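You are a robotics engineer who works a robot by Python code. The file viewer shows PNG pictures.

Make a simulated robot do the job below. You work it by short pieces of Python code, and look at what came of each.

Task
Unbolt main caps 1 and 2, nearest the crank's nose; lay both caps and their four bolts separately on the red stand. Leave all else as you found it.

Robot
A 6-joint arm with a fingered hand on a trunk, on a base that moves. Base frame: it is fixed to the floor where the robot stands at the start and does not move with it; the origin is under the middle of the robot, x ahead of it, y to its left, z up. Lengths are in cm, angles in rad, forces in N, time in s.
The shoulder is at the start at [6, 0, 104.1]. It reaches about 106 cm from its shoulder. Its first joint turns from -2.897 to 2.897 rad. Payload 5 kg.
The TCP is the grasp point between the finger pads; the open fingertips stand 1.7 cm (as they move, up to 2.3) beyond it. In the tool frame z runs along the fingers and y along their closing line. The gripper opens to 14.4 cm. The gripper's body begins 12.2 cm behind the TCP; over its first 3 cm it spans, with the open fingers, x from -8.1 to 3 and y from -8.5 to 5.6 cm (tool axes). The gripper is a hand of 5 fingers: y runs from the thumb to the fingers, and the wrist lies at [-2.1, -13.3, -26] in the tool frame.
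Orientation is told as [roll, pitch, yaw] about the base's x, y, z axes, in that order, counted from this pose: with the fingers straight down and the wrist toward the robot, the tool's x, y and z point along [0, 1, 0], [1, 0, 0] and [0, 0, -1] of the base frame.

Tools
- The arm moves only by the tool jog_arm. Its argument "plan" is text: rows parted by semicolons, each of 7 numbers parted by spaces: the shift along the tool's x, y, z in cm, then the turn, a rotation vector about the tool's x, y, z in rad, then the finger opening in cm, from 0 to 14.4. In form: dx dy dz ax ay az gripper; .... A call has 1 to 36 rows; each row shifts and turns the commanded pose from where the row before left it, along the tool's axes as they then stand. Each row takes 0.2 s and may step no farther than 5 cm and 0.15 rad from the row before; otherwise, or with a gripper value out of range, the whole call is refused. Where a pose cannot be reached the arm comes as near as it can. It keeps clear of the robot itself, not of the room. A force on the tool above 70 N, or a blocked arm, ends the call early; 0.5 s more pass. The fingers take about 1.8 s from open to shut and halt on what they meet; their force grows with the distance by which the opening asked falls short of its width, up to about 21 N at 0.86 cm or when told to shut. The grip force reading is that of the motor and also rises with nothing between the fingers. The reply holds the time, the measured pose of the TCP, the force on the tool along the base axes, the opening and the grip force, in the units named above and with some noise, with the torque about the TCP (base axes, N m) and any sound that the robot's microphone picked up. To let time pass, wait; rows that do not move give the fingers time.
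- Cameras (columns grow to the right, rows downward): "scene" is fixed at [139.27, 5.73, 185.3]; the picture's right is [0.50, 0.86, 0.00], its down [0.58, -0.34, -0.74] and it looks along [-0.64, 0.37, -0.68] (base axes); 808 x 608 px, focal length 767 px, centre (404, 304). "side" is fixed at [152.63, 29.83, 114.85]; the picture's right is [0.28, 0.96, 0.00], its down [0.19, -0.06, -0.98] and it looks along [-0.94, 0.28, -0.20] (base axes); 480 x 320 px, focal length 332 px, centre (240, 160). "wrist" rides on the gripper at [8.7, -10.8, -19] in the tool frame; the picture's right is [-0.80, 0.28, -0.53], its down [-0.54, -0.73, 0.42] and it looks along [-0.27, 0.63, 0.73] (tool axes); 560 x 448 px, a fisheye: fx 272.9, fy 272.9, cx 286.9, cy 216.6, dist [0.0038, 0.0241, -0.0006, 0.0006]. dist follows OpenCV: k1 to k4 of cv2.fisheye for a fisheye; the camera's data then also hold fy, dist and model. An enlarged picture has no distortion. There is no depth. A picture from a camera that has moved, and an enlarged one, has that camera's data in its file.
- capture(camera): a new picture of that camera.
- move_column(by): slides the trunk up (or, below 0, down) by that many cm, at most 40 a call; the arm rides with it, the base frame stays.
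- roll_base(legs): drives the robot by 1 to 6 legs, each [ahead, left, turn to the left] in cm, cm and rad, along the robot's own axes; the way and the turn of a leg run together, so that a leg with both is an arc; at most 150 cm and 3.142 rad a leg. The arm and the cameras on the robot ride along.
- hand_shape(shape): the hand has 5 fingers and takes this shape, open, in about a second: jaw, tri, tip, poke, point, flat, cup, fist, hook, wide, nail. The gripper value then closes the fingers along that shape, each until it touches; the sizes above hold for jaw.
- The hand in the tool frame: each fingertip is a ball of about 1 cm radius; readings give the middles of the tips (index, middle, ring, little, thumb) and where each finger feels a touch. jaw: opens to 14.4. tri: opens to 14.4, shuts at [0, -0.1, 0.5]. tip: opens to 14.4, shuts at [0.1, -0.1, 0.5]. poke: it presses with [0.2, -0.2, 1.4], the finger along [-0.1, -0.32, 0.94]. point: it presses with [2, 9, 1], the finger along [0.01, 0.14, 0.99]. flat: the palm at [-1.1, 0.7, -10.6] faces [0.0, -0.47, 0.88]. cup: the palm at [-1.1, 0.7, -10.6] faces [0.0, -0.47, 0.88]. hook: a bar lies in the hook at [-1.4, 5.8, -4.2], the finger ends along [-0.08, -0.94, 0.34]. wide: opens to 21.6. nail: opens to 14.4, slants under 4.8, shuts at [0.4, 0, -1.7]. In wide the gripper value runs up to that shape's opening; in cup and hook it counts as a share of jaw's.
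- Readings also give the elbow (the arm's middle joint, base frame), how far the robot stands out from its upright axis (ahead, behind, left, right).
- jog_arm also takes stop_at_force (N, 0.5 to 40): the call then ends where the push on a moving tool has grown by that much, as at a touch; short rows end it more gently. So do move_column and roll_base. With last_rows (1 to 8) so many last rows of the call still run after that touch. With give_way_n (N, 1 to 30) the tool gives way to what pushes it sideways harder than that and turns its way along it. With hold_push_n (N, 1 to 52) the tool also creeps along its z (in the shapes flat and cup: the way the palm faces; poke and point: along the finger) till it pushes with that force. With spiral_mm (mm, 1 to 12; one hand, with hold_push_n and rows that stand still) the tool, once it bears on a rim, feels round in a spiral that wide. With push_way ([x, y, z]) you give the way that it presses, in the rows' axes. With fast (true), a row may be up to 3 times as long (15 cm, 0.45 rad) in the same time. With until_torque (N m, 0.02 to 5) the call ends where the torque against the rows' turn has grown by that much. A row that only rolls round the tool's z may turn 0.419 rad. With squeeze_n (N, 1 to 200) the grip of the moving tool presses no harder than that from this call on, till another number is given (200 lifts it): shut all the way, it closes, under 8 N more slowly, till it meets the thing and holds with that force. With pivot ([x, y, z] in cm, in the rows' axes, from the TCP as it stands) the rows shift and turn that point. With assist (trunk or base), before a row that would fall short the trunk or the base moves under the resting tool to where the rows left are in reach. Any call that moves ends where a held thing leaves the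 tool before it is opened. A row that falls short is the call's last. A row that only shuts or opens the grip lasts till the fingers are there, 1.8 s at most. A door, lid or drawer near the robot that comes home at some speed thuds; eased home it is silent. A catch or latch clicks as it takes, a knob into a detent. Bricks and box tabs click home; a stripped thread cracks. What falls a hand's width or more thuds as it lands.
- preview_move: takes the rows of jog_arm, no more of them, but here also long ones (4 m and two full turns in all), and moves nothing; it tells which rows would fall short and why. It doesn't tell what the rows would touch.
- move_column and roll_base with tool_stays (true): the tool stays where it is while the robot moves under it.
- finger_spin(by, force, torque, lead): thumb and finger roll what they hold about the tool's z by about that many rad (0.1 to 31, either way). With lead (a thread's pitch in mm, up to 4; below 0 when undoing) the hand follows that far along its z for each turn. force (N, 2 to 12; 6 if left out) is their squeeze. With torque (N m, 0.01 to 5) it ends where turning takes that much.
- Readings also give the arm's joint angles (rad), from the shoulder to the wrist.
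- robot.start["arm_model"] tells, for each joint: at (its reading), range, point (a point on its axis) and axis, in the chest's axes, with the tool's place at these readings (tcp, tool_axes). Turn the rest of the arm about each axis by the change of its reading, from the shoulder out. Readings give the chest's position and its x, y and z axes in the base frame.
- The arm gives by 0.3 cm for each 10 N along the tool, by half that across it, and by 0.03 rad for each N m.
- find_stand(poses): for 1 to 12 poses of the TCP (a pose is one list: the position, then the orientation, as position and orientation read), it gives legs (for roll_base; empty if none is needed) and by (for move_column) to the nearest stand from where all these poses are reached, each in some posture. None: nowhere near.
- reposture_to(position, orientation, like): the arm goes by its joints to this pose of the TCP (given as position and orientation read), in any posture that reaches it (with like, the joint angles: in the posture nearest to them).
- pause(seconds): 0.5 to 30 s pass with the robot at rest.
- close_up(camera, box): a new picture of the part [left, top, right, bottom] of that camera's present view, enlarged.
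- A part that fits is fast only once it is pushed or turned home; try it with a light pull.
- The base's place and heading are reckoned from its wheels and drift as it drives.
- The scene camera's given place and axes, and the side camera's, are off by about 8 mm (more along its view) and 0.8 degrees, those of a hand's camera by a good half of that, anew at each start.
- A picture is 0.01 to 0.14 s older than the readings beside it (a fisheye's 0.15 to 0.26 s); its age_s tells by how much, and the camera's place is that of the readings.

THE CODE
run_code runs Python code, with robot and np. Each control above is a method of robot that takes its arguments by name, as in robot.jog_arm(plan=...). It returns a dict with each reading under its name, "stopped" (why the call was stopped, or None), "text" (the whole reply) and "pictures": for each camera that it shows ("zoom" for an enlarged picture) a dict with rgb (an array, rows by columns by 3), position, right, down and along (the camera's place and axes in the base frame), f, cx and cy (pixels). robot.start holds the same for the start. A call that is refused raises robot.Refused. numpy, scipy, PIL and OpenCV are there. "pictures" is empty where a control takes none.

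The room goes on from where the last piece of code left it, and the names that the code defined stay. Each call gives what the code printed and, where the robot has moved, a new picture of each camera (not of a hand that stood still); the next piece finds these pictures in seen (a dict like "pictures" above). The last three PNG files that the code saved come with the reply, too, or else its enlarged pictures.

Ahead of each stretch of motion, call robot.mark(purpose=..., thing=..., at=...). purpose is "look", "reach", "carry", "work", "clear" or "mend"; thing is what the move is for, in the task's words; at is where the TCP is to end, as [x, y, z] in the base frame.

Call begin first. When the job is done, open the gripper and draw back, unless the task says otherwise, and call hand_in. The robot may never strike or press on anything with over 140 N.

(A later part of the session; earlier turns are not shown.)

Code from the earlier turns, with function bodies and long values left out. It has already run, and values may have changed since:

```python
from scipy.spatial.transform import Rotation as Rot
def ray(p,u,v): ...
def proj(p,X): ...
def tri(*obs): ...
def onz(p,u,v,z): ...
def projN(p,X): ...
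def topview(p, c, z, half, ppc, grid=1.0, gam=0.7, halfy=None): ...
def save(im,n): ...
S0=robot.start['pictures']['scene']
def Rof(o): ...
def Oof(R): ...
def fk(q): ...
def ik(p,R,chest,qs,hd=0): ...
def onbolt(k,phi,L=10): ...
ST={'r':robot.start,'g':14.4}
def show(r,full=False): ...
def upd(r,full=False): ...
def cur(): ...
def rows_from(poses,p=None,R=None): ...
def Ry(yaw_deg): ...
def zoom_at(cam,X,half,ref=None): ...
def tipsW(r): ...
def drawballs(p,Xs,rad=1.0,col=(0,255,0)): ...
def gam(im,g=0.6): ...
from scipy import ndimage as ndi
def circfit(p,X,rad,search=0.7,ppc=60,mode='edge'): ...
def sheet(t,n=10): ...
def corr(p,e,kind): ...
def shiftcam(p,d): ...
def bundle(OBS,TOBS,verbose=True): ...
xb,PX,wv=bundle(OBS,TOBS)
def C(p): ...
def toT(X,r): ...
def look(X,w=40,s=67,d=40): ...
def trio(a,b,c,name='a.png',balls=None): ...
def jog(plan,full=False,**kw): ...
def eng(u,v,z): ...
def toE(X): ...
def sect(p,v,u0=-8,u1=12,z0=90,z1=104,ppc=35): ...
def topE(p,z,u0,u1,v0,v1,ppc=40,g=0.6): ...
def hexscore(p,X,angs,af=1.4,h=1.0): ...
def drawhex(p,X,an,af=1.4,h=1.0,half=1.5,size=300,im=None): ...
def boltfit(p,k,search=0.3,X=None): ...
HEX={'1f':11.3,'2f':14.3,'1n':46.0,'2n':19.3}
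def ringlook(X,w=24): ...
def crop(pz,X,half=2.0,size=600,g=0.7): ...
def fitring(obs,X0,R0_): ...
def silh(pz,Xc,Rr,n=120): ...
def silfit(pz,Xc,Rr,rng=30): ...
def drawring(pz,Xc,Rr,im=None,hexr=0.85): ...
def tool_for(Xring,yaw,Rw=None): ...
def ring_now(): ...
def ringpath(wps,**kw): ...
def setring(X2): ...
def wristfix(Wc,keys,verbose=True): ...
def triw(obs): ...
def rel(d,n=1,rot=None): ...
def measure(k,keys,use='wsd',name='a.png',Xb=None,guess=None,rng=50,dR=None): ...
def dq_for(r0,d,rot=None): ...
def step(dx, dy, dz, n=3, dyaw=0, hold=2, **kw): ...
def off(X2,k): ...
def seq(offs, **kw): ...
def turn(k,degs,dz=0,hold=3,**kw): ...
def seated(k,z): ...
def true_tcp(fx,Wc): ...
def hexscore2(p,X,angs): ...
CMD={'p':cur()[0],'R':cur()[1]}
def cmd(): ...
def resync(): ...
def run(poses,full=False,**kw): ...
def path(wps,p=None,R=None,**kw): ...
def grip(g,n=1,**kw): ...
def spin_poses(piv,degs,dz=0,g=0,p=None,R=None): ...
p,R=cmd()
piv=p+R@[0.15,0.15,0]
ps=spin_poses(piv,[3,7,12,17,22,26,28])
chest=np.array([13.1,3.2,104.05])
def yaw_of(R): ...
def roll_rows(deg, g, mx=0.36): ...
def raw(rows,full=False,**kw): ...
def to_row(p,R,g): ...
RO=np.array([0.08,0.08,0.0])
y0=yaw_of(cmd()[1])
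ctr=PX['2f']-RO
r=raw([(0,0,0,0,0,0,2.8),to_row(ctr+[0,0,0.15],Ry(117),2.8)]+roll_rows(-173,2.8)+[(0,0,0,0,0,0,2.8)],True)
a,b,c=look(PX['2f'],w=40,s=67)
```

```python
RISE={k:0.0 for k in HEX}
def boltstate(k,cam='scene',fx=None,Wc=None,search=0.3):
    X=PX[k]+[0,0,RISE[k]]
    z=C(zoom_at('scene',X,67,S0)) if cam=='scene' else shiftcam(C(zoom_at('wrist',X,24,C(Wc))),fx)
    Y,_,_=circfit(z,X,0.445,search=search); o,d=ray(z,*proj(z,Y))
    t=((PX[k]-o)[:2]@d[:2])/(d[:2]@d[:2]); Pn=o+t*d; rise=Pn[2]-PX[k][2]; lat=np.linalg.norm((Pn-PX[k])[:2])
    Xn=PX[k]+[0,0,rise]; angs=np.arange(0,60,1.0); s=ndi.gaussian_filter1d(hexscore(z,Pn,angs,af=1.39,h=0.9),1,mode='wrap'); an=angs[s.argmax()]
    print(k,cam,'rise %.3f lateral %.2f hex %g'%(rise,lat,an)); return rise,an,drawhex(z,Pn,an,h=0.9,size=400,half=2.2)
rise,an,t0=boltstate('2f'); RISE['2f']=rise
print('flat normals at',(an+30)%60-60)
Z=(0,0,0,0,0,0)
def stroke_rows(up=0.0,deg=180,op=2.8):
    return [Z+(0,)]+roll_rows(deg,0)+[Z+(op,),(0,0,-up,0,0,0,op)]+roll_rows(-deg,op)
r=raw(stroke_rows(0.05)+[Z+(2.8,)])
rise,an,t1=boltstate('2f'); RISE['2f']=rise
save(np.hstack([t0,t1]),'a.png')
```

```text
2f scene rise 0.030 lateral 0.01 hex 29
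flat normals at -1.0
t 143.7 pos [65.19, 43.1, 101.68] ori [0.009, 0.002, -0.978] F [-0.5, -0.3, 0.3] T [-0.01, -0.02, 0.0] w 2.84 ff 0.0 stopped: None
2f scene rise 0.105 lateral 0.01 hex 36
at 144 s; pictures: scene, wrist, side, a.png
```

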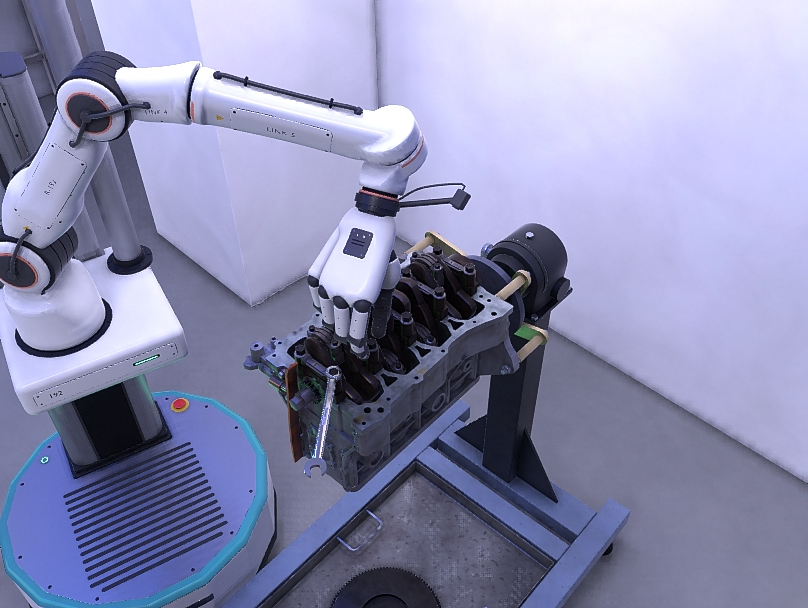

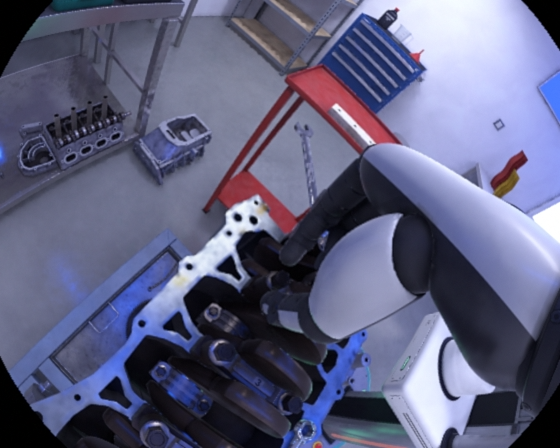

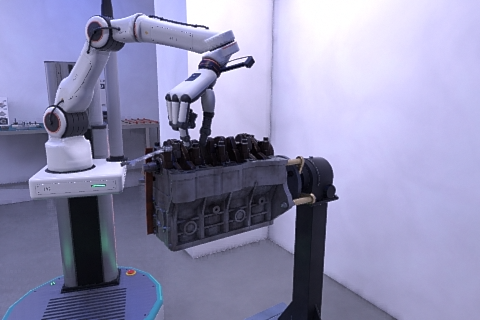

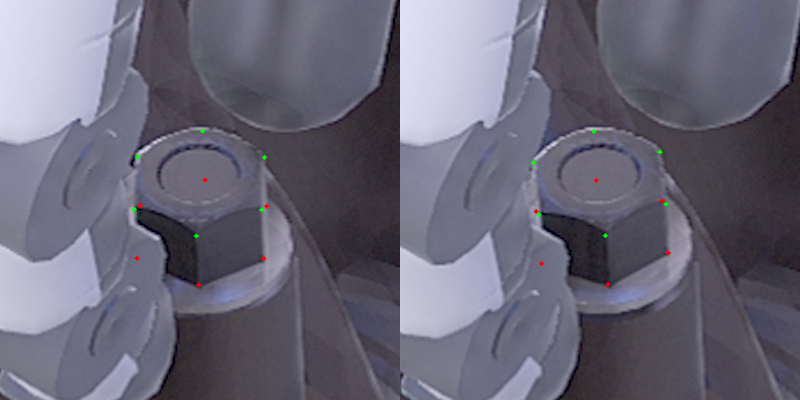

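```python
import inspect
print(ST.keys()); print(Z); print(cmd()); print(cur()); print(RISE, HEX)
```

```text
dict_keys(['r', 'g'])
(0, 0, 0, 0, 0, 0)
(array([ 65.12,  43.15, 101.65]), array([[ 0.83,  0.56,  0.  ],
       [ 0.56, -0.83, -0.  ],
       [-0.  , -0.  , -1.  ]]))
(array([ 65.19,  43.1 , 101.68]), array([[ 0.83,  0.56,  0.01],
       [ 0.56, -0.83,  0.01],
       [ 0.01, -0.  , -1.  ]]))
{'1f': 0.0, '2f': np.float64(0.1047115017321687), '1n': 0.0, '2n': 0.0} {'1f': 11.3, '2f': 14.3, '1n': 46.0, '2n': 19.3}
at 144 s; pictures: none, as the robot has not moved
```

```python
X=PX['2f']+[0,0,RISE['2f']]
a,b,c=look(X,w=70,s=100,d=50)
trio(a,b,c,balls=None)
print(ST['r']['text'])
```

```text
clock: 143.7
position: [65.19, 43.1, 101.68]
orientation: [0.009, 0.002, -0.978]
contact_force: [-0.5, -0.3, 0.3]
wrist_torque: [-0.01, -0.02, 0.0]
grip_width: 2.84
finger_force: 0.0
shape: tip
fingertips: [[-0.03, 2.45, 0.6], [-1.09, -0.62, -6.71], [-3.46, -0.95, -7.77], [-5.08, -1.08, -8.79], [-0.02, -2.52, 0.51]]
joint angles: [-0.93, 0.513, 0.0, 1.278, -1.229, 1.929, 1.354]
elbow: [31.34, 19.81, 133.07]
joints allow a turn about the tool's z of: [0.698, -3.665]
trunk travel left (down, up): [-45.0, 14.0]
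robot x, y, heading: [12.87, 3.33, 0.002]
stands out: [57.9, 31.9, 56.8, 31.9]
chest position: [13.09, 3.27, 104.0]
chest axes: [[1.0, 0.0009, -0.0007], [-0.0009, 1.0, -0.0017], [0.0007, 0.0017, 1.0]]
at 144 s; pictures: a.png, s_a.png
```

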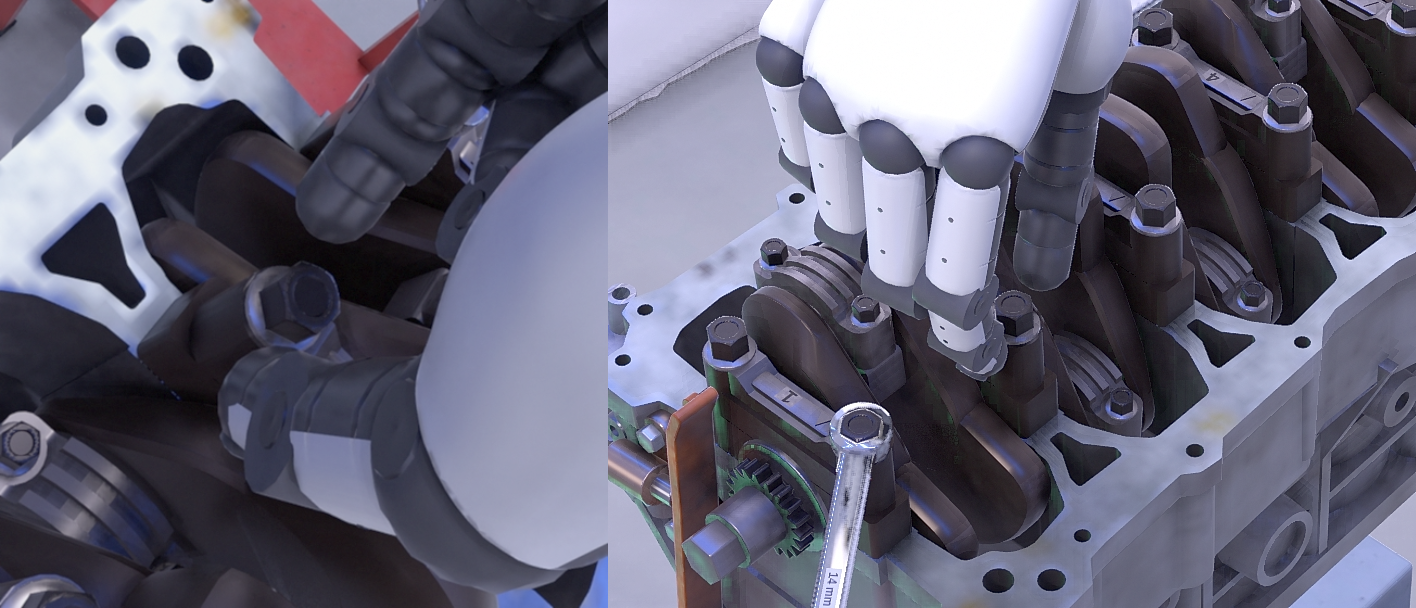

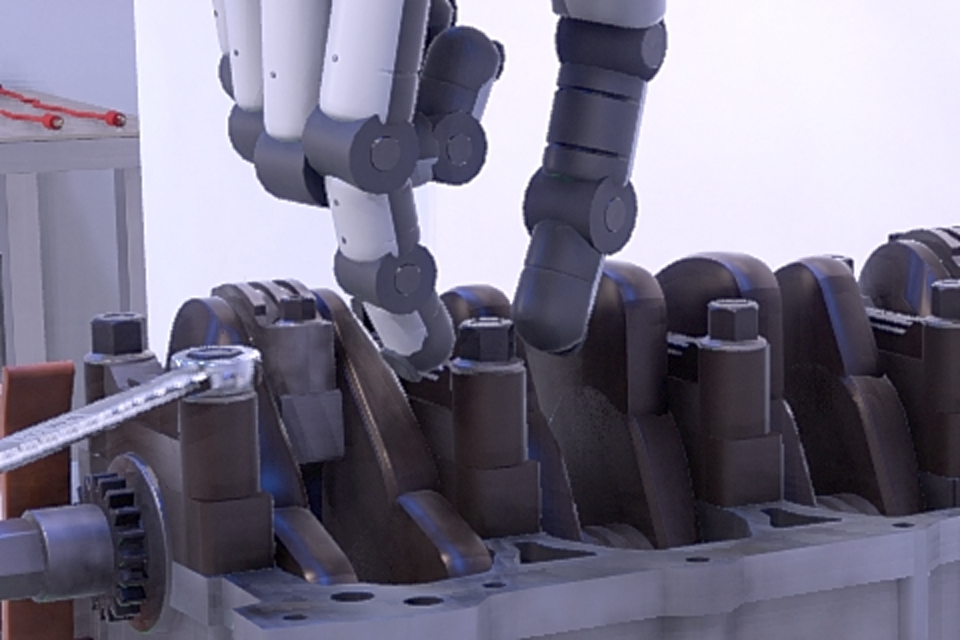

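```python
def stroke(first=False,dn=0.17,pull=0.245,deg=180,op=2.8,sq=13):
    rows=[]
    if not first: rows+=[Z+(op,)]+roll_rows(-deg,op)
    rows+=[(0,0,dn,0,0,0,op)] if dn else []
    rows+=[Z+(0,)]+roll_rows(deg,0)+[(0,0,-pull,0,0,0,0),Z+(0,),Z+(0,)]
    return raw(rows,squeeze_n=sq)
robot.mark(purpose='work',thing='bolt of main cap 2 (far)',at=[65.15,43.15,101.8])
r=stroke(first=True,dn=0.1)
print(r['text'])
```

```text
t 148.4 pos [65.29, 43.25, 101.67] ori [-0.005, -0.004, 2.162] F [1.0, 3.4, -4.2] T [0.04, -0.01, -0.01] w 1.0 ff 13.4 stopped: None
clock: 148.4
position: [65.29, 43.25, 101.67]
orientation: [-0.005, -0.004, 2.162]
contact_force: [1.0, 3.4, -4.2]
mean force: [0.9, 3.96, -3.82]
wrist_torque: [0.04, -0.01, -0.01]
grip_width: 1.0
finger_force: 13.4
shape: tip
fingertips: [[0.21, 1.5, 0.63], [-1.21, -0.3, -8.31], [-3.5, -0.62, -9.32], [-5.25, -0.75, -10.01], [0.01, -1.5, 0.36]]
touch: [[0.18, 0.6, 0.63], -, -, -, [0.17, -0.7, 0.45]]
joint angles: [-0.494, 0.55, 0.0, 1.223, 0.108, 1.761, -2.32]
elbow: [38.33, 13.39, 132.17]
joints allow a turn about the tool's z of: [3.84, -0.524]
trunk travel left (down, up): [-45.0, 14.0]
robot x, y, heading: [12.87, 3.33, 0.002]
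stands out: [67.3, 31.9, 47.6, 31.9]
chest position: [13.22, 3.33, 103.99]
chest axes: [[1.0, 0.0008, -0.0014], [-0.0008, 1.0, -0.0019], [0.0014, 0.0019, 1.0]]
at 148 s; pictures: scene, wrist, side
```

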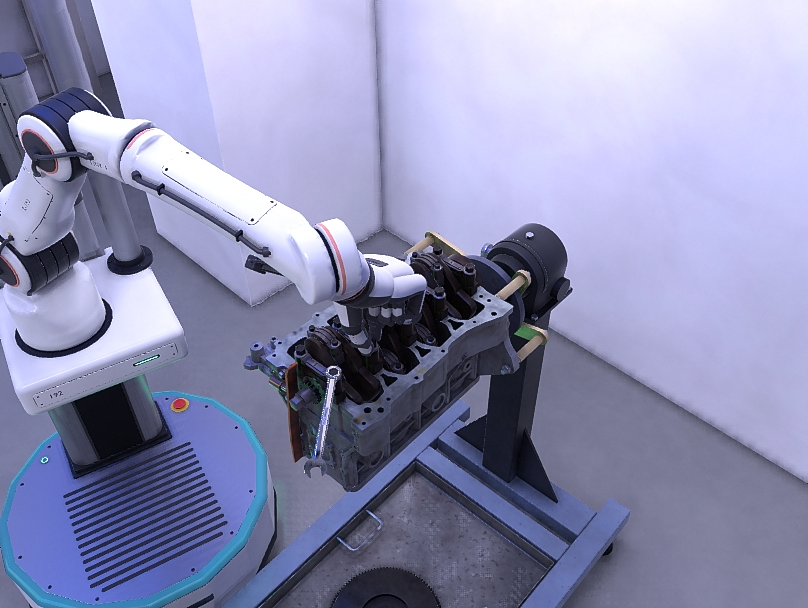

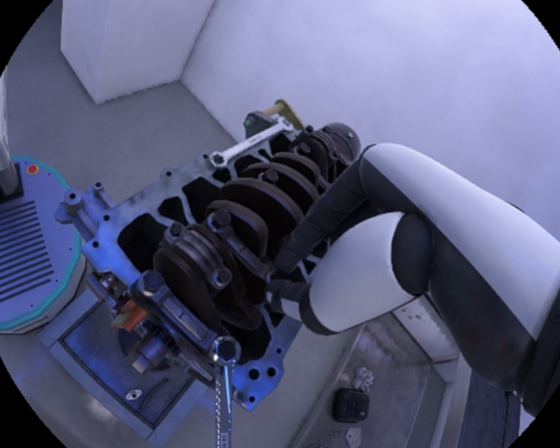

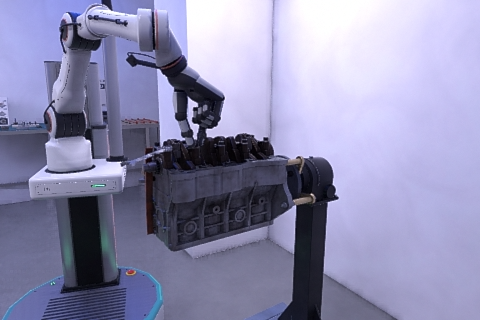

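```python
def mf(r):
    for k in r:
        if k.startswith('mean'): return np.array(r[k],float)
    return np.array(r['contact_force'],float)
def stroke(first=False,dn=0.17,pull=0.245,deg=180,op=2.8,sq=13,sh=(0,0)):
    rows=[]; R=cmd()[1]
    if not first:
        rows+=[Z+(op,)]+roll_rows(-deg,op); R=Rot.from_euler('z',-deg,degrees=True).as_matrix()@R
    rows+=[(*(R.T@np.array([sh[0],sh[1],-dn])),0,0,0,op)]
    rows+=[Z+(0,)]+roll_rows(deg,0)+[(0,0,-pull,0,0,0,0),Z+(0,),Z+(0,)]
    return raw(rows,squeeze_n=sq)
print([k for k in r.keys()])
NS={'2f':2.45}
for i in range(4):
    r=stroke(sh=(0.06,0.04) if i==0 else (0,0)); NS['2f']+=1
    f=mf(r); print('   n',NS['2f'],'mean',f,'cmd',cmd()[0])
    if r['stopped'] or f[2]>-2 or np.hypot(*f[:2])>10 or not(0.8<r['grip_width']<1.3): break
```

```text
['stopped', 'text', 'clock', 'position', 'orientation', 'contact_force', 'mean force', 'wrist_torque', 'grip_width', 'finger_force', 'shape', 'fingertips', 'touch', 'joint angles', 'elbow', "joints allow a turn about the tool's z of", 'trunk travel left (down, up)', 'robot x, y, heading', 'stands out', 'chest position', 'chest axes', 'pictures']
t 158.2 pos [65.21, 43.31, 101.72] ori [-0.004, -0.005, 2.164] F [-0.9, 3.8, -2.3] T [0.04, 0.0, 0.01] w 0.92 ff 12.6 stopped: None
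   n 3.45 mean [-0.52  3.9  -2.05] cmd [ 65.18  43.19 101.87]
t 168.1 pos [65.33, 43.16, 101.83] ori [-0.001, -0.003, 2.162] F [2.3, 6.0, -2.5] T [-0.01, 0.01, 0.01] w 0.87 ff 13.4 stopped: None
   n 4.45 mean [ 1.91  5.16 -2.5 ] cmd [ 65.18  43.19 101.95]
t 178.4 pos [65.23, 43.24, 102.11] ori [-0.003, -0.003, 2.161] F [0.9, 3.1, -2.8] T [0.05, 0.04, -0.02] w 1.14 ff 13.0 stopped: None
   n 5.45 mean [ 1.02  3.18 -1.87] cmd [ 65.18  43.19 102.02]
at 178 s; pictures: scene, wrist, side
```

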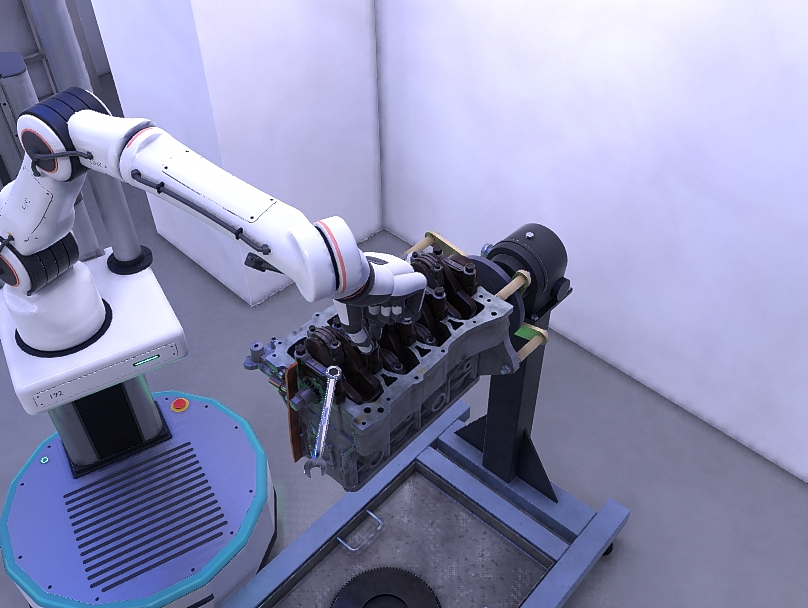

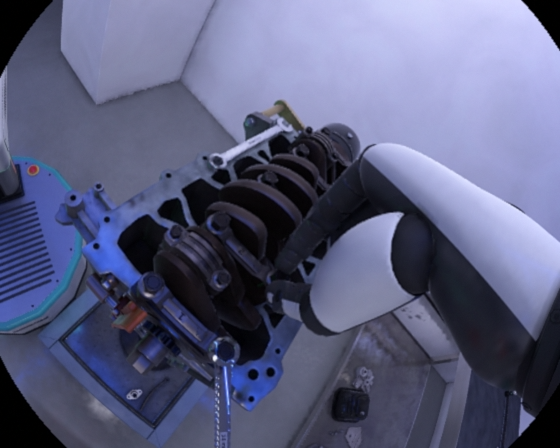

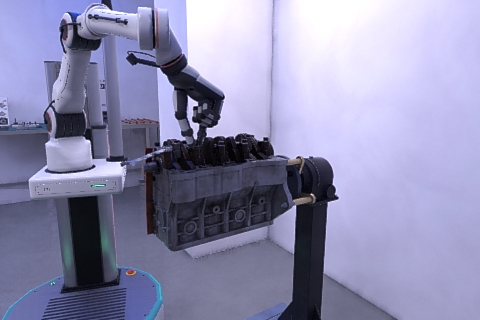

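```python
print(r['text'])
X=PX['2f']+[0,0,0.4]
a,b,c=look(X,w=40,s=67,d=30)
trio(a,b,c,balls=None)
```

```text
clock: 178.4
position: [65.23, 43.24, 102.11]
orientation: [-0.003, -0.003, 2.161]
contact_force: [0.9, 3.1, -2.8]
mean force: [1.02, 3.18, -1.87]
wrist_torque: [0.05, 0.04, -0.02]
grip_width: 1.14
finger_force: 13.0
shape: tip
fingertips: [[0.07, 1.47, 0.56], [-1.18, -0.37, -8.28], [-3.51, -0.77, -9.35], [-5.32, -0.77, -9.97], [-0.14, -1.53, 0.27]]
touch: [[0.15, 0.7, 0.47], -, -, -, [-0.03, -0.68, 0.42]]
joint angles: [-0.496, 0.548, 0.0, 1.218, 0.103, 1.768, -2.316]
elbow: [38.08, 13.54, 132.11]
joints allow a turn about the tool's z of: [3.665, -0.524]
trunk travel left (down, up): [-45.0, 14.0]
robot x, y, heading: [12.87, 3.33, 0.002]
stands out: [67.3, 31.9, 47.6, 31.9]
chest position: [13.21, 3.32, 103.99]
chest axes: [[1.0, 0.0008, -0.0013], [-0.0008, 1.0, -0.0018], [0.0013, 0.0018, 1.0]]
at 178 s; pictures: a.png, s_a.png
```

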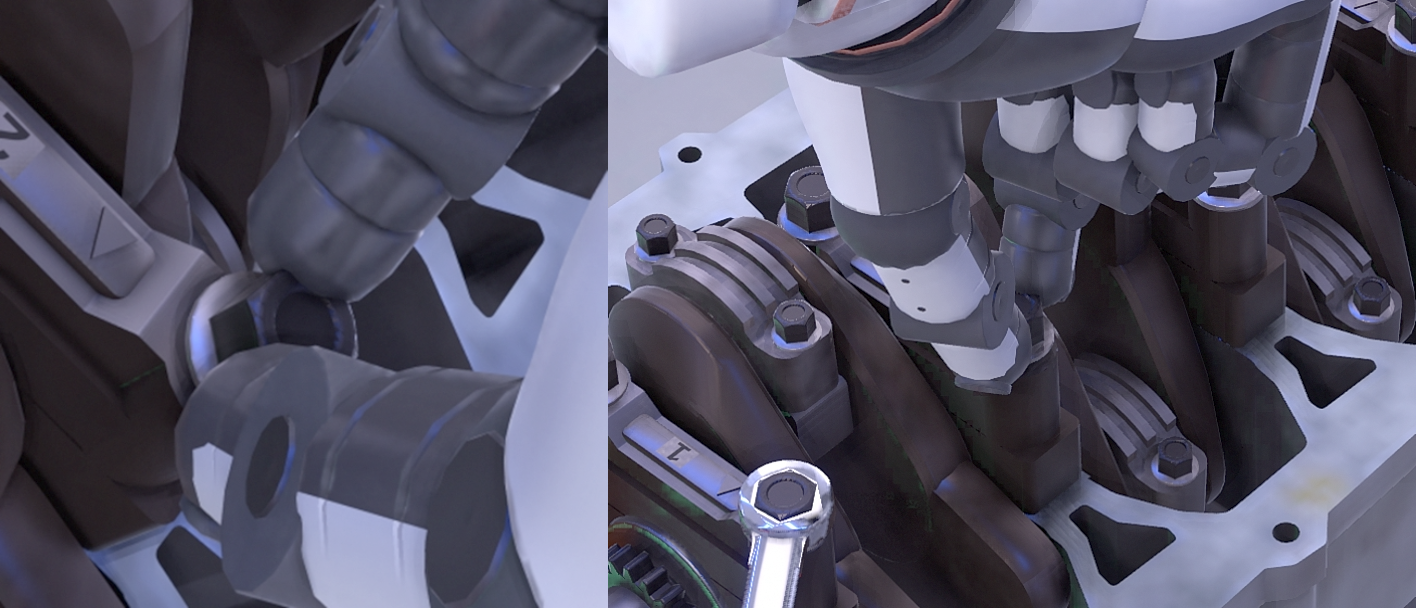

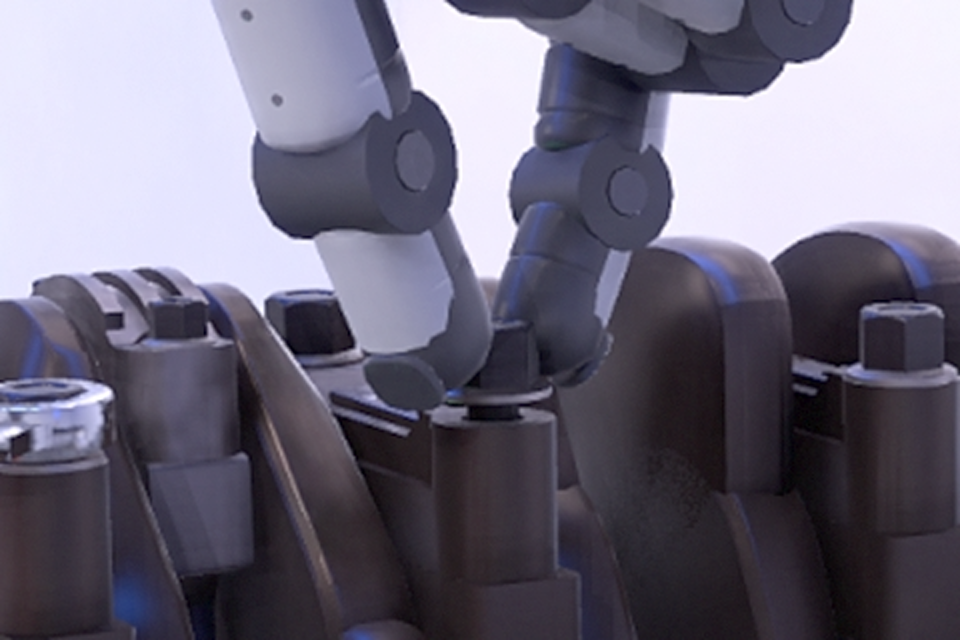

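```python
r=raw([(0,0,-0.3,0,0,0,0),Z+(0,),Z+(0,)]); print(mf(r),r['touch'],r['fingertips'],cmd()[0])
a,b,c=look(X,w=40,s=67,d=30)
trio(a,b,c,balls=None)
```

```text
t 179.1 pos [65.2, 43.21, 102.12] ori [-0.001, -0.003, 2.161] F [0.3, 3.7, -6.3] T [0.01, 0.0, -0.01] w 1.13 ff 13.1 stopped: None
[ 1.41  4.77 -4.73] [[0.1, 0.8, 0.54], None, None, None, [-0.01, -0.67, 0.48]] [[0.09, 1.47, 0.64], [-1.18, -0.37, -8.28], [-3.51, -0.77, -9.35], [-5.32, -0.77, -9.97], [-0.14, -1.53, 0.27]] [ 65.18  43.19 102.32]
at 179 s; pictures: scene, wrist, side, a.png, s_a.png
```

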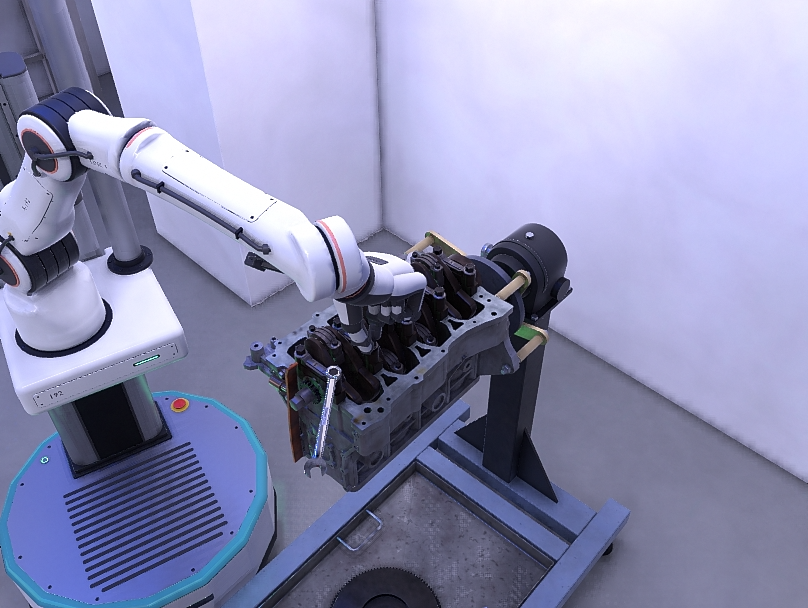

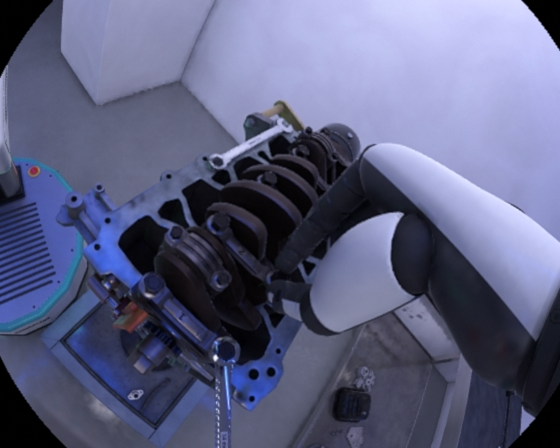

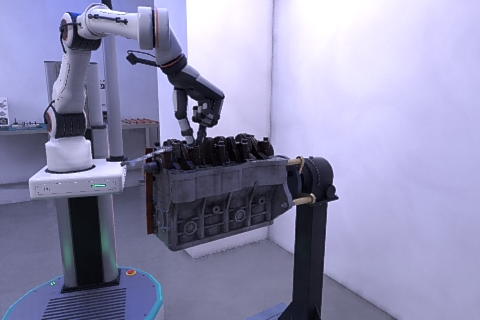

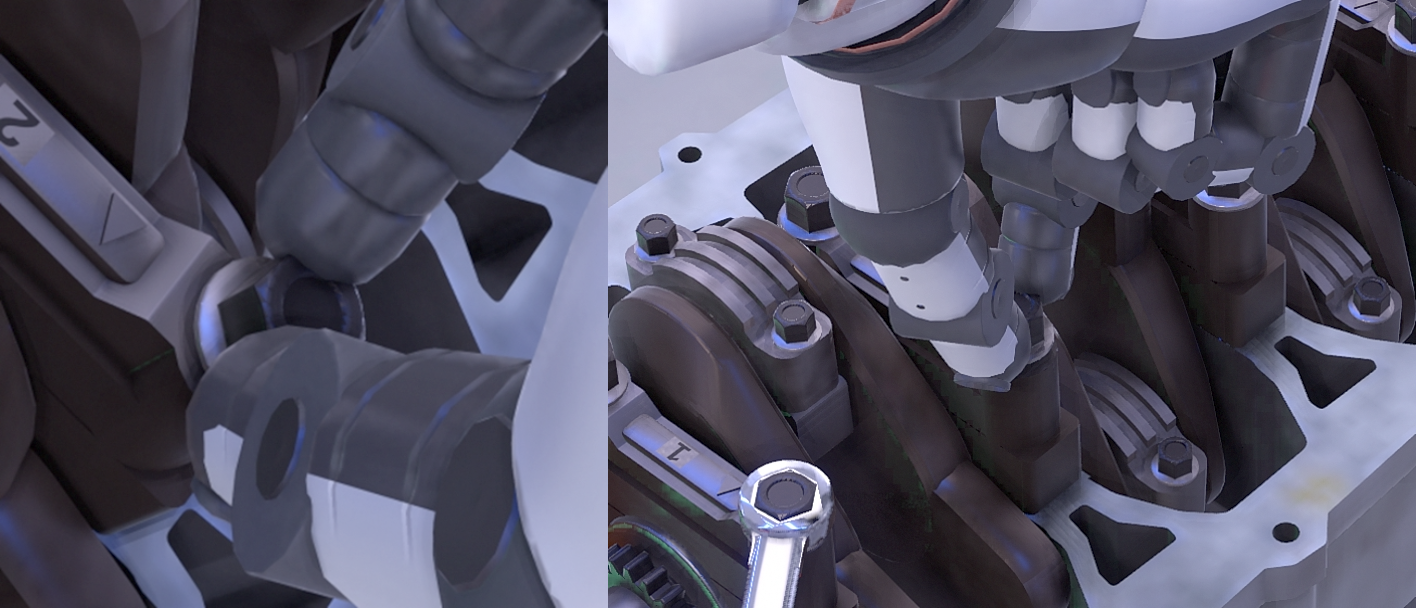

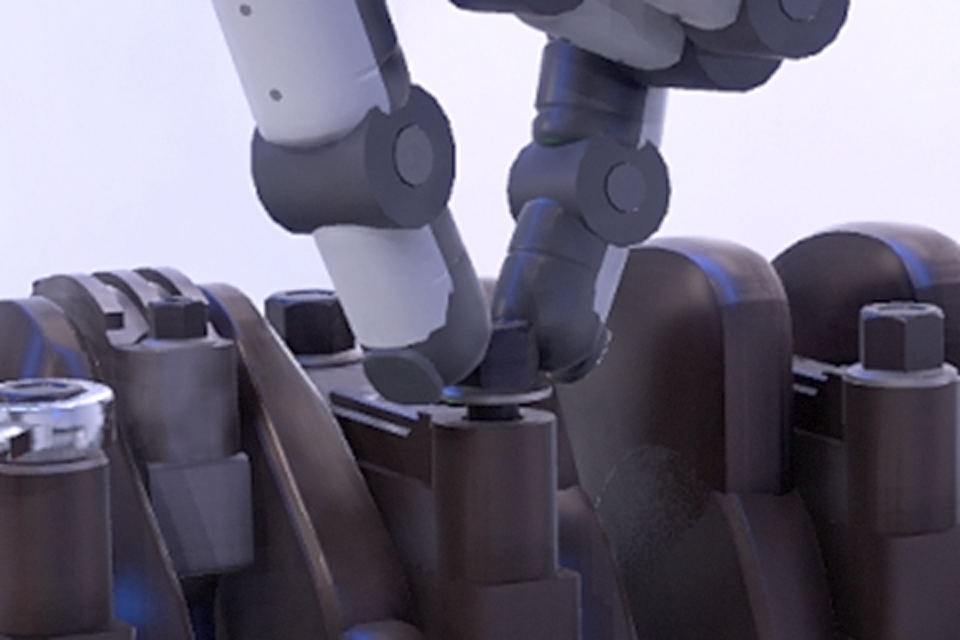

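```python
def spin(k,n,dn0=0.275,sh=(0,0),pull=0.35,lead=0.075,deg=180,op=2.8,first=False,thr=-1.9,sq=13):
    for i in range(n):
        r=stroke(first=(first and i==0),dn=dn0 if i==0 else pull-lead,pull=pull,sh=sh if i==0 else (0,0),deg=deg,op=op,sq=sq); NS[k]=NS.get(k,0)+deg/180
        f=mf(r); print('   n %.2f'%NS[k],'mean',f,'cmd',cmd()[0],'touch',r.get('touch'))
        if r['stopped'] or f[2]>thr or np.hypot(*f[:2])>10 or not(0.75<r['grip_width']<1.35): break
    return r
r=spin('2f',5,dn0=0.47,sh=(0.02,0.06))
a,b,c=look(X,w=40,s=67,d=30)
trio(a,b,c,balls=None)
```

```text
t 188.6 pos [65.19, 43.24, 102.07] ori [-0.001, -0.001, 2.16] F [1.1, 4.5, -3.3] T [0.05, -0.01, 0.01] w 1.03 ff 12.7 stopped: None
   n 6.45 mean [ 0.21  3.02 -3.69] cmd [ 65.2   43.25 102.2 ] touch [[0.11, 0.72, 0.61], None, None, None, [0.06, -0.66, 0.5]]
t 198.2 pos [65.22, 43.12, 102.09] ori [-0.002, -0.002, 2.165] F [-0.1, 5.1, -5.5] T [0.06, 0.03, -0.03] w 0.58 ff 13.2 stopped: None
   n 7.45 mean [ 0.58  4.22 -5.55] cmd [ 65.2   43.25 102.28] touch [[0.08, 0.67, 0.57], None, None, None, [-0.05, -0.7, 0.34]]
at 198 s; pictures: scene, wrist, side, a.png, s_a.png
```

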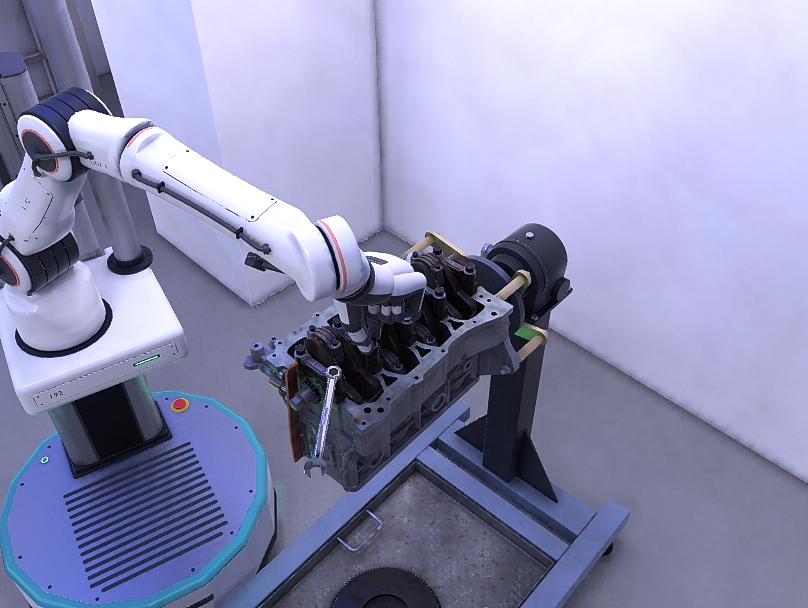

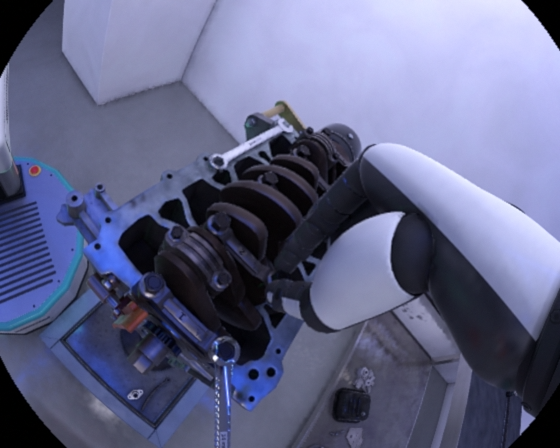

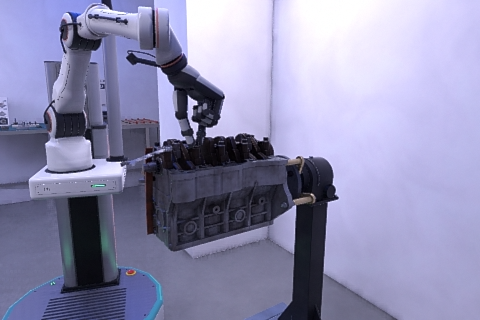

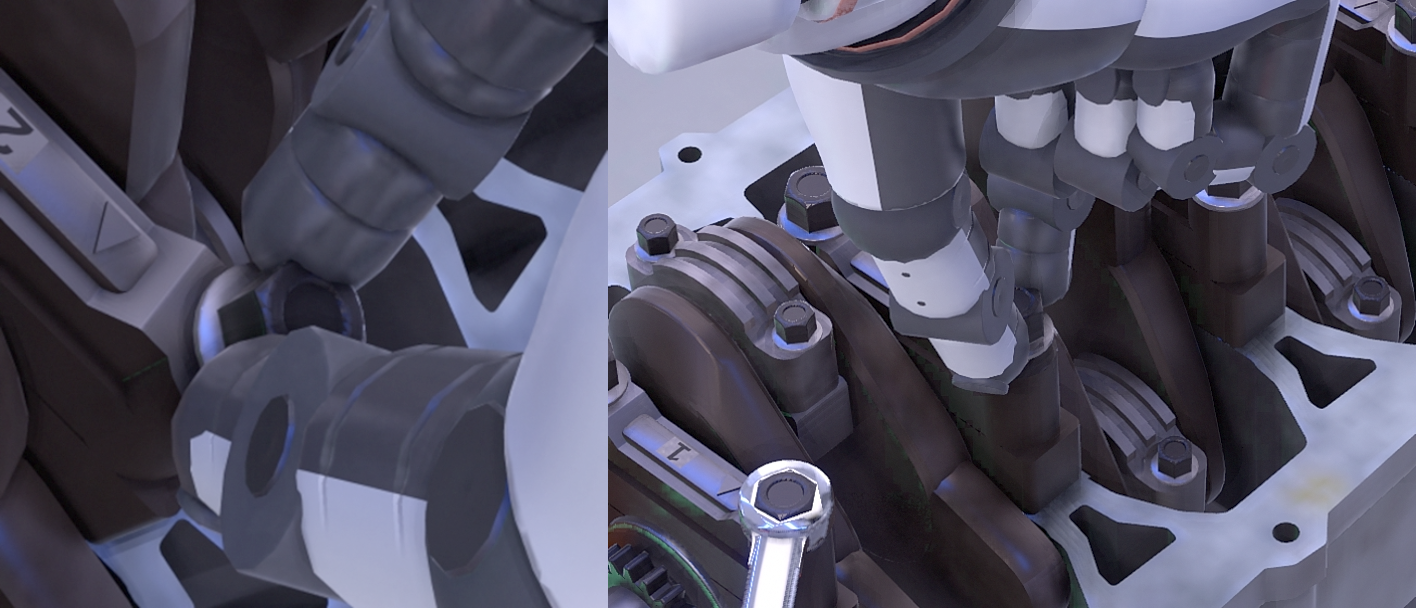

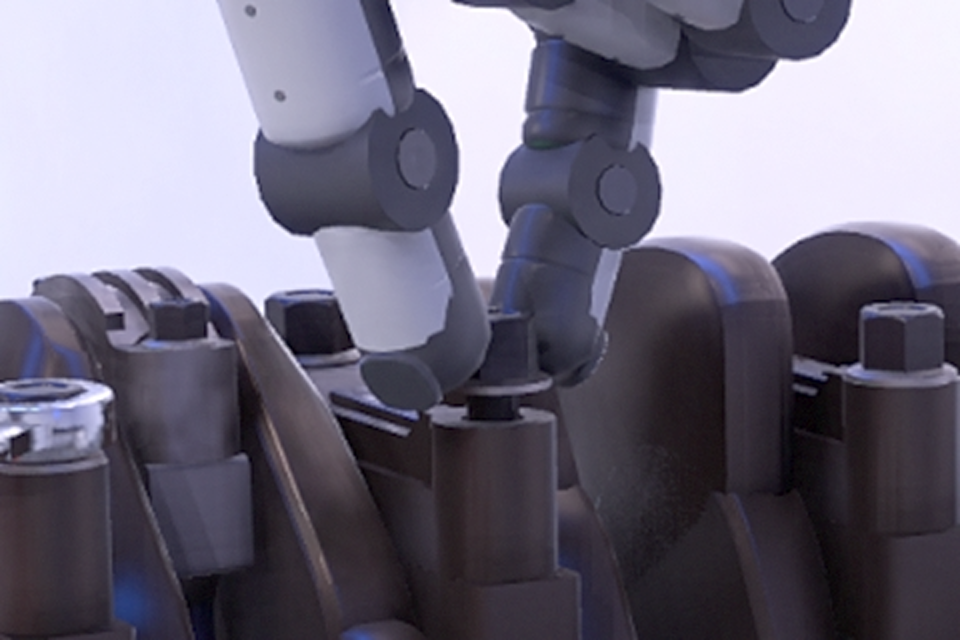

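```python
def okgrip(r):
    t=r.get('touch')
    if not t or t[0] is None or t[4] is None: return False
    return 1.15<t[0][1]-t[4][1]<1.75
def spin(k,n,dn0=0.275,sh=(0,0),pull=0.35,lead=0.075,deg=180,op=2.8,first=False,thr=-1.9,sq=13):
    for i in range(n):
        r=stroke(first=(first and i==0),dn=dn0 if i==0 else pull-lead,pull=pull,sh=sh if i==0 else (0,0),deg=deg,op=op,sq=sq); NS[k]=NS.get(k,0)+deg/180
        f=mf(r); print('   n %.2f'%NS[k],'mean',f,'cmd',cmd()[0],'touch',r.get('touch'))
        if r['stopped'] or f[2]>thr or np.hypot(*f[:2])>10 or not okgrip(r): break
    return r
r=spin('2f',6)
X=PX['2f']+[0,0,0.8]
a,b,c=look(X,w=40,s=67,d=30)
trio(a,b,c,balls=None)
```

```text
t 208.1 pos [65.29, 43.21, 102.06] ori [0.001, -0.004, 2.16] F [-0.1, 1.8, -5.2] T [0.04, 0.0, -0.02] w 0.98 ff 12.9 stopped: None
   n 8.45 mean [-1.35  1.64 -5.12] cmd [ 65.2   43.25 102.35] touch [[0.06, 0.73, 0.66], None, None, None, [0.03, -0.72, 0.33]]
t 218.0 pos [65.12, 43.31, 102.3] ori [-0.001, -0.002, 2.164] F [-1.3, 4.4, -4.2] T [0.08, 0.01, 0.01] w 0.86 ff 13.1 stopped: None
   n 9.45 mean [-0.89  4.3  -4.35] cmd [ 65.2   43.25 102.43] touch [[0.21, 0.74, 0.6], None, None, None, [0.16, -0.67, 0.38]]
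t 227.7 pos [65.2, 43.26, 102.33] ori [-0.001, -0.002, 2.162] F [0.4, 5.1, -6.2] T [0.06, 0.01, 0.04] w 0.87 ff 13.2 stopped: None
   n 10.45 mean [ 0.72  4.43 -5.74] cmd [ 65.2   43.25 102.5 ] touch [[0.07, 0.63, 0.63], None, None, None, [0.09, -0.51, 0.4]]
at 228 s; pictures: scene, wrist, side, a.png, s_a.png
```

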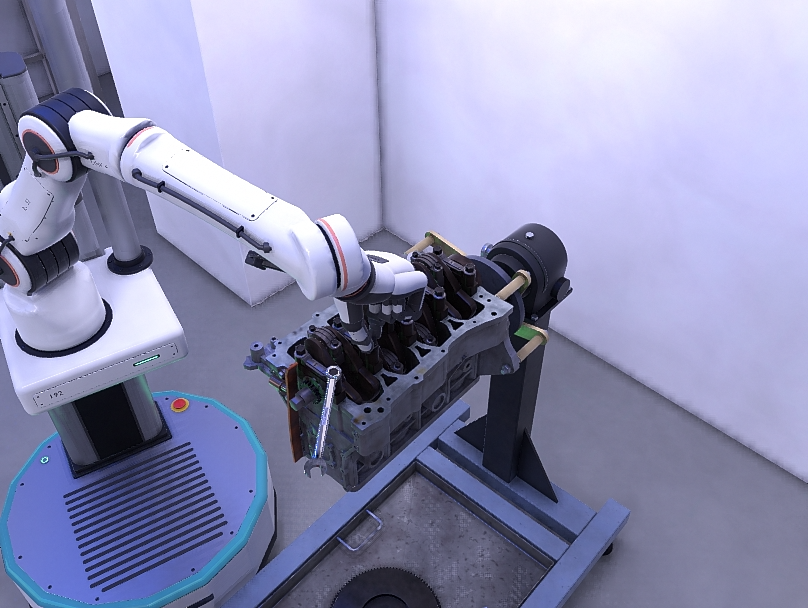

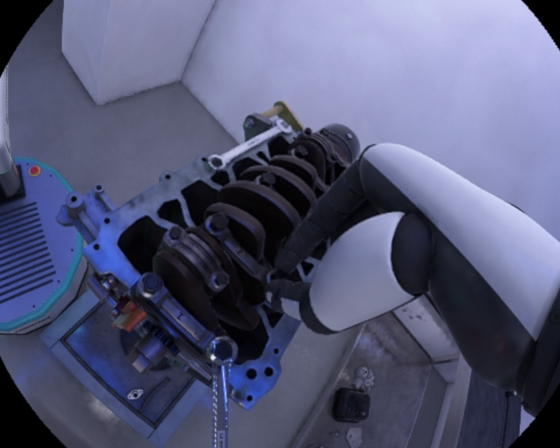

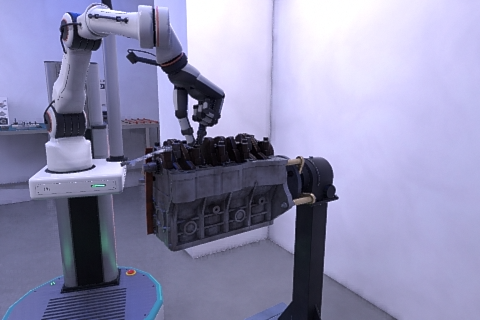

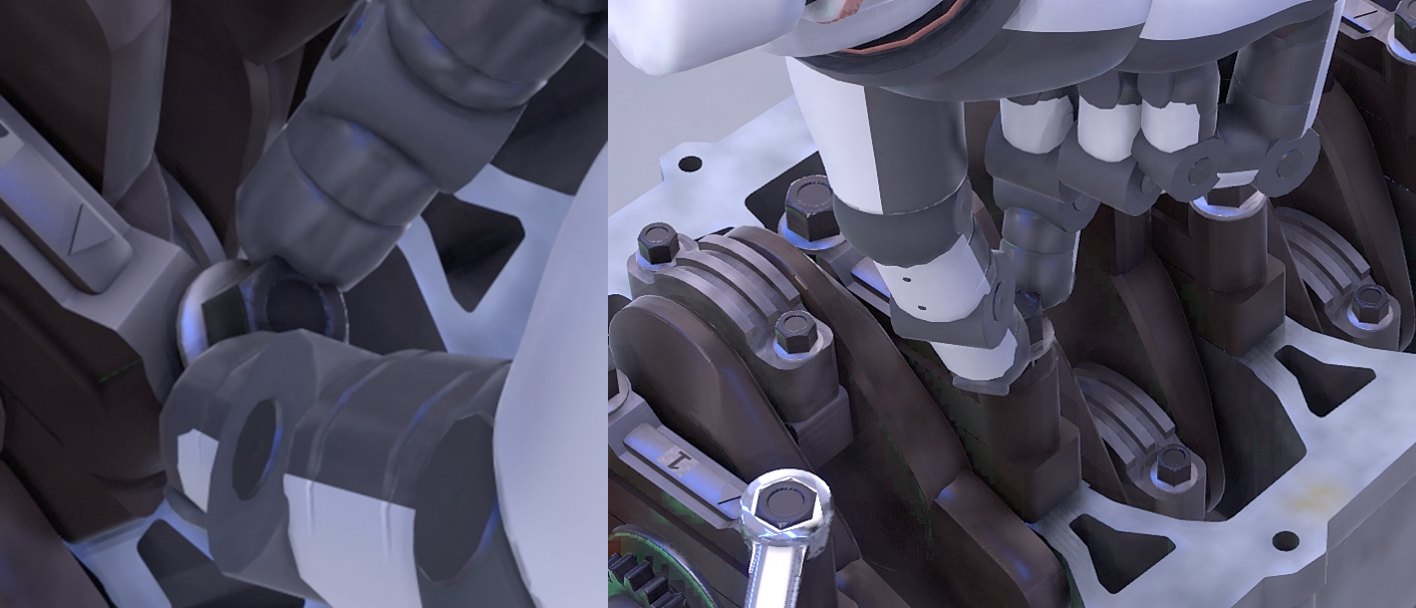

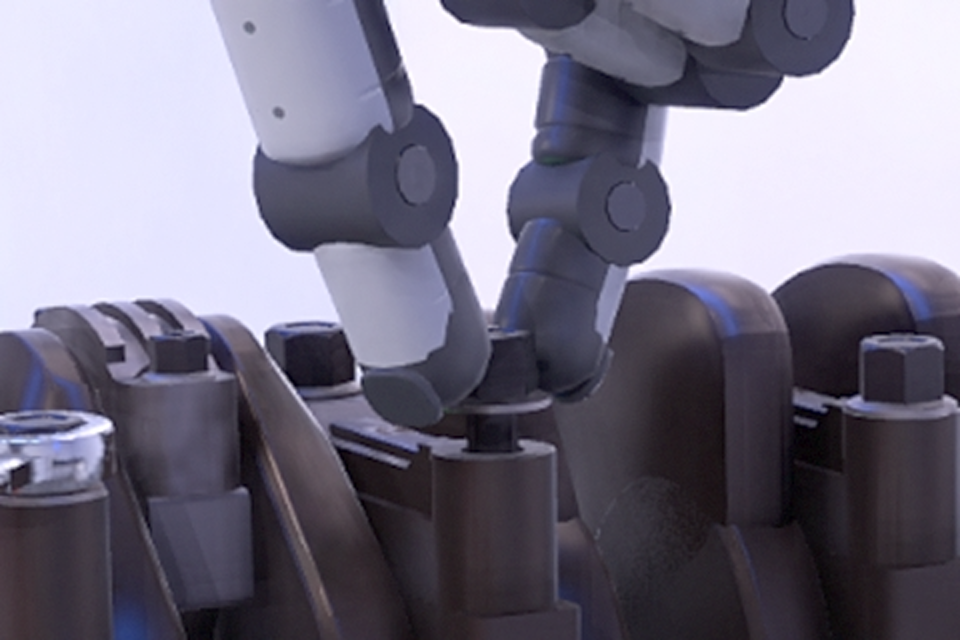

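```python
def okgrip(r):
    t=r.get('touch')
    if not t or t[0] is None or t[4] is None: return False
    return 0.95<t[0][1]-t[4][1]<1.85
r=spin('2f',8)
X=PX['2f']+[0,0,1.2]
a,b,c=look(X,w=40,s=67,d=30)
trio(a,b,c,balls=None)
```

```text
t 237.6 pos [65.2, 43.25, 102.3] ori [-0.002, -0.002, 2.164] F [0.4, 3.7, -5.2] T [0.09, 0.03, 0.01] w 0.72 ff 12.9 stopped: None
   n 11.45 mean [ 0.2   3.62 -5.43] cmd [ 65.2   43.25 102.58] touch [[0.05, 0.72, 0.64], None, None, None, [-0.05, -0.63, 0.37]]
t 247.1 pos [65.23, 43.26, 102.34] ori [-0.002, -0.002, 2.162] F [0.3, 3.2, -5.7] T [0.05, 0.0, 0.0] w 0.99 ff 13.2 stopped: None
   n 12.45 mean [-0.08  3.69 -5.47] cmd [ 65.2   43.25 102.65] touch [[0.09, 0.72, 0.56], None, None, None, [-0.01, -0.68, 0.3]]
t 256.8 pos [65.43, 43.27, 102.49] ori [-0.001, -0.004, 2.161] F [0.2, 3.3, -3.4] T [0.02, 0.02, 0.01] w 0.9 ff 12.4 stopped: None
   n 13.45 mean [-0.13  3.58 -3.67] cmd [ 65.2   43.25 102.73] touch [[0.18, 0.65, 0.59], None, None, None, [-0.04, -0.69, 0.41]]
t 266.5 pos [65.26, 43.26, 102.61] ori [0.0, -0.005, 2.161] F [-1.2, 1.2, -5.3] T [0.0, -0.02, 0.01] w 1.24 ff 12.8 stopped: None
   n 14.45 mean [-2.    1.24 -3.85] cmd [ 65.2   43.25 102.8 ] touch [[0.07, 0.82, 0.59], None, None, None, [0.03, -0.64, 0.47]]
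t 275.9 pos [65.19, 43.37, 102.41] ori [-0.003, -0.003, 2.165] F [-0.4, 3.5, -4.5] T [0.06, 0.0, 0.04] w 0.93 ff 12.6 stopped: None
   n 15.45 mean [-0.3   3.18 -4.03] cmd [ 65.2   43.25 102.88] touch [[0.13, 0.61, 0.63], None, None, None, [0.08, -0.71, 0.45]]
t 285.8 pos [65.35, 43.24, 102.69] ori [-0.005, -0.004, 2.161] F [-2.1, 2.5, -4.1] T [0.01, 0.02, 0.01] w 0.92 ff 12.9 stopped: None
   n 16.45 mean [-2.06  2.62 -3.69] cmd [ 65.2   43.25 102.95] touch [[0.21, 0.67, 0.59], None, None, None, [0.05, -0.66, 0.42]]
t 295.6 pos [65.33, 43.28, 102.73] ori [0.002, -0.005, 2.164] F [-1.0, 2.7, -4.6] T [0.04, 0.03, -0.02] w 1.09 ff 12.9 stopped: None
   n 17.45 mean [-1.47  1.81 -4.59] cmd [ 65.2   43.25 103.03] touch [[0.02, 0.65, 0.62], None, None, None, [0.1, -0.69, 0.44]]
t 305.1 pos [65.36, 43.1, 102.94] ori [-0.005, -0.004, 2.163] F [1.5, 2.7, -1.3] T [0.0, 0.01, -0.02] w 0.81 ff 13.1 stopped: None
   n 18.45 mean [ 0.02  2.59 -1.82] cmd [ 65.2   43.25 103.1 ] touch [[0.09, 0.85, 0.64], None, None, None, [0.04, -0.63, 0.43]]
at 305 s; pictures: scene, wrist, side, a.png, s_a.png
```

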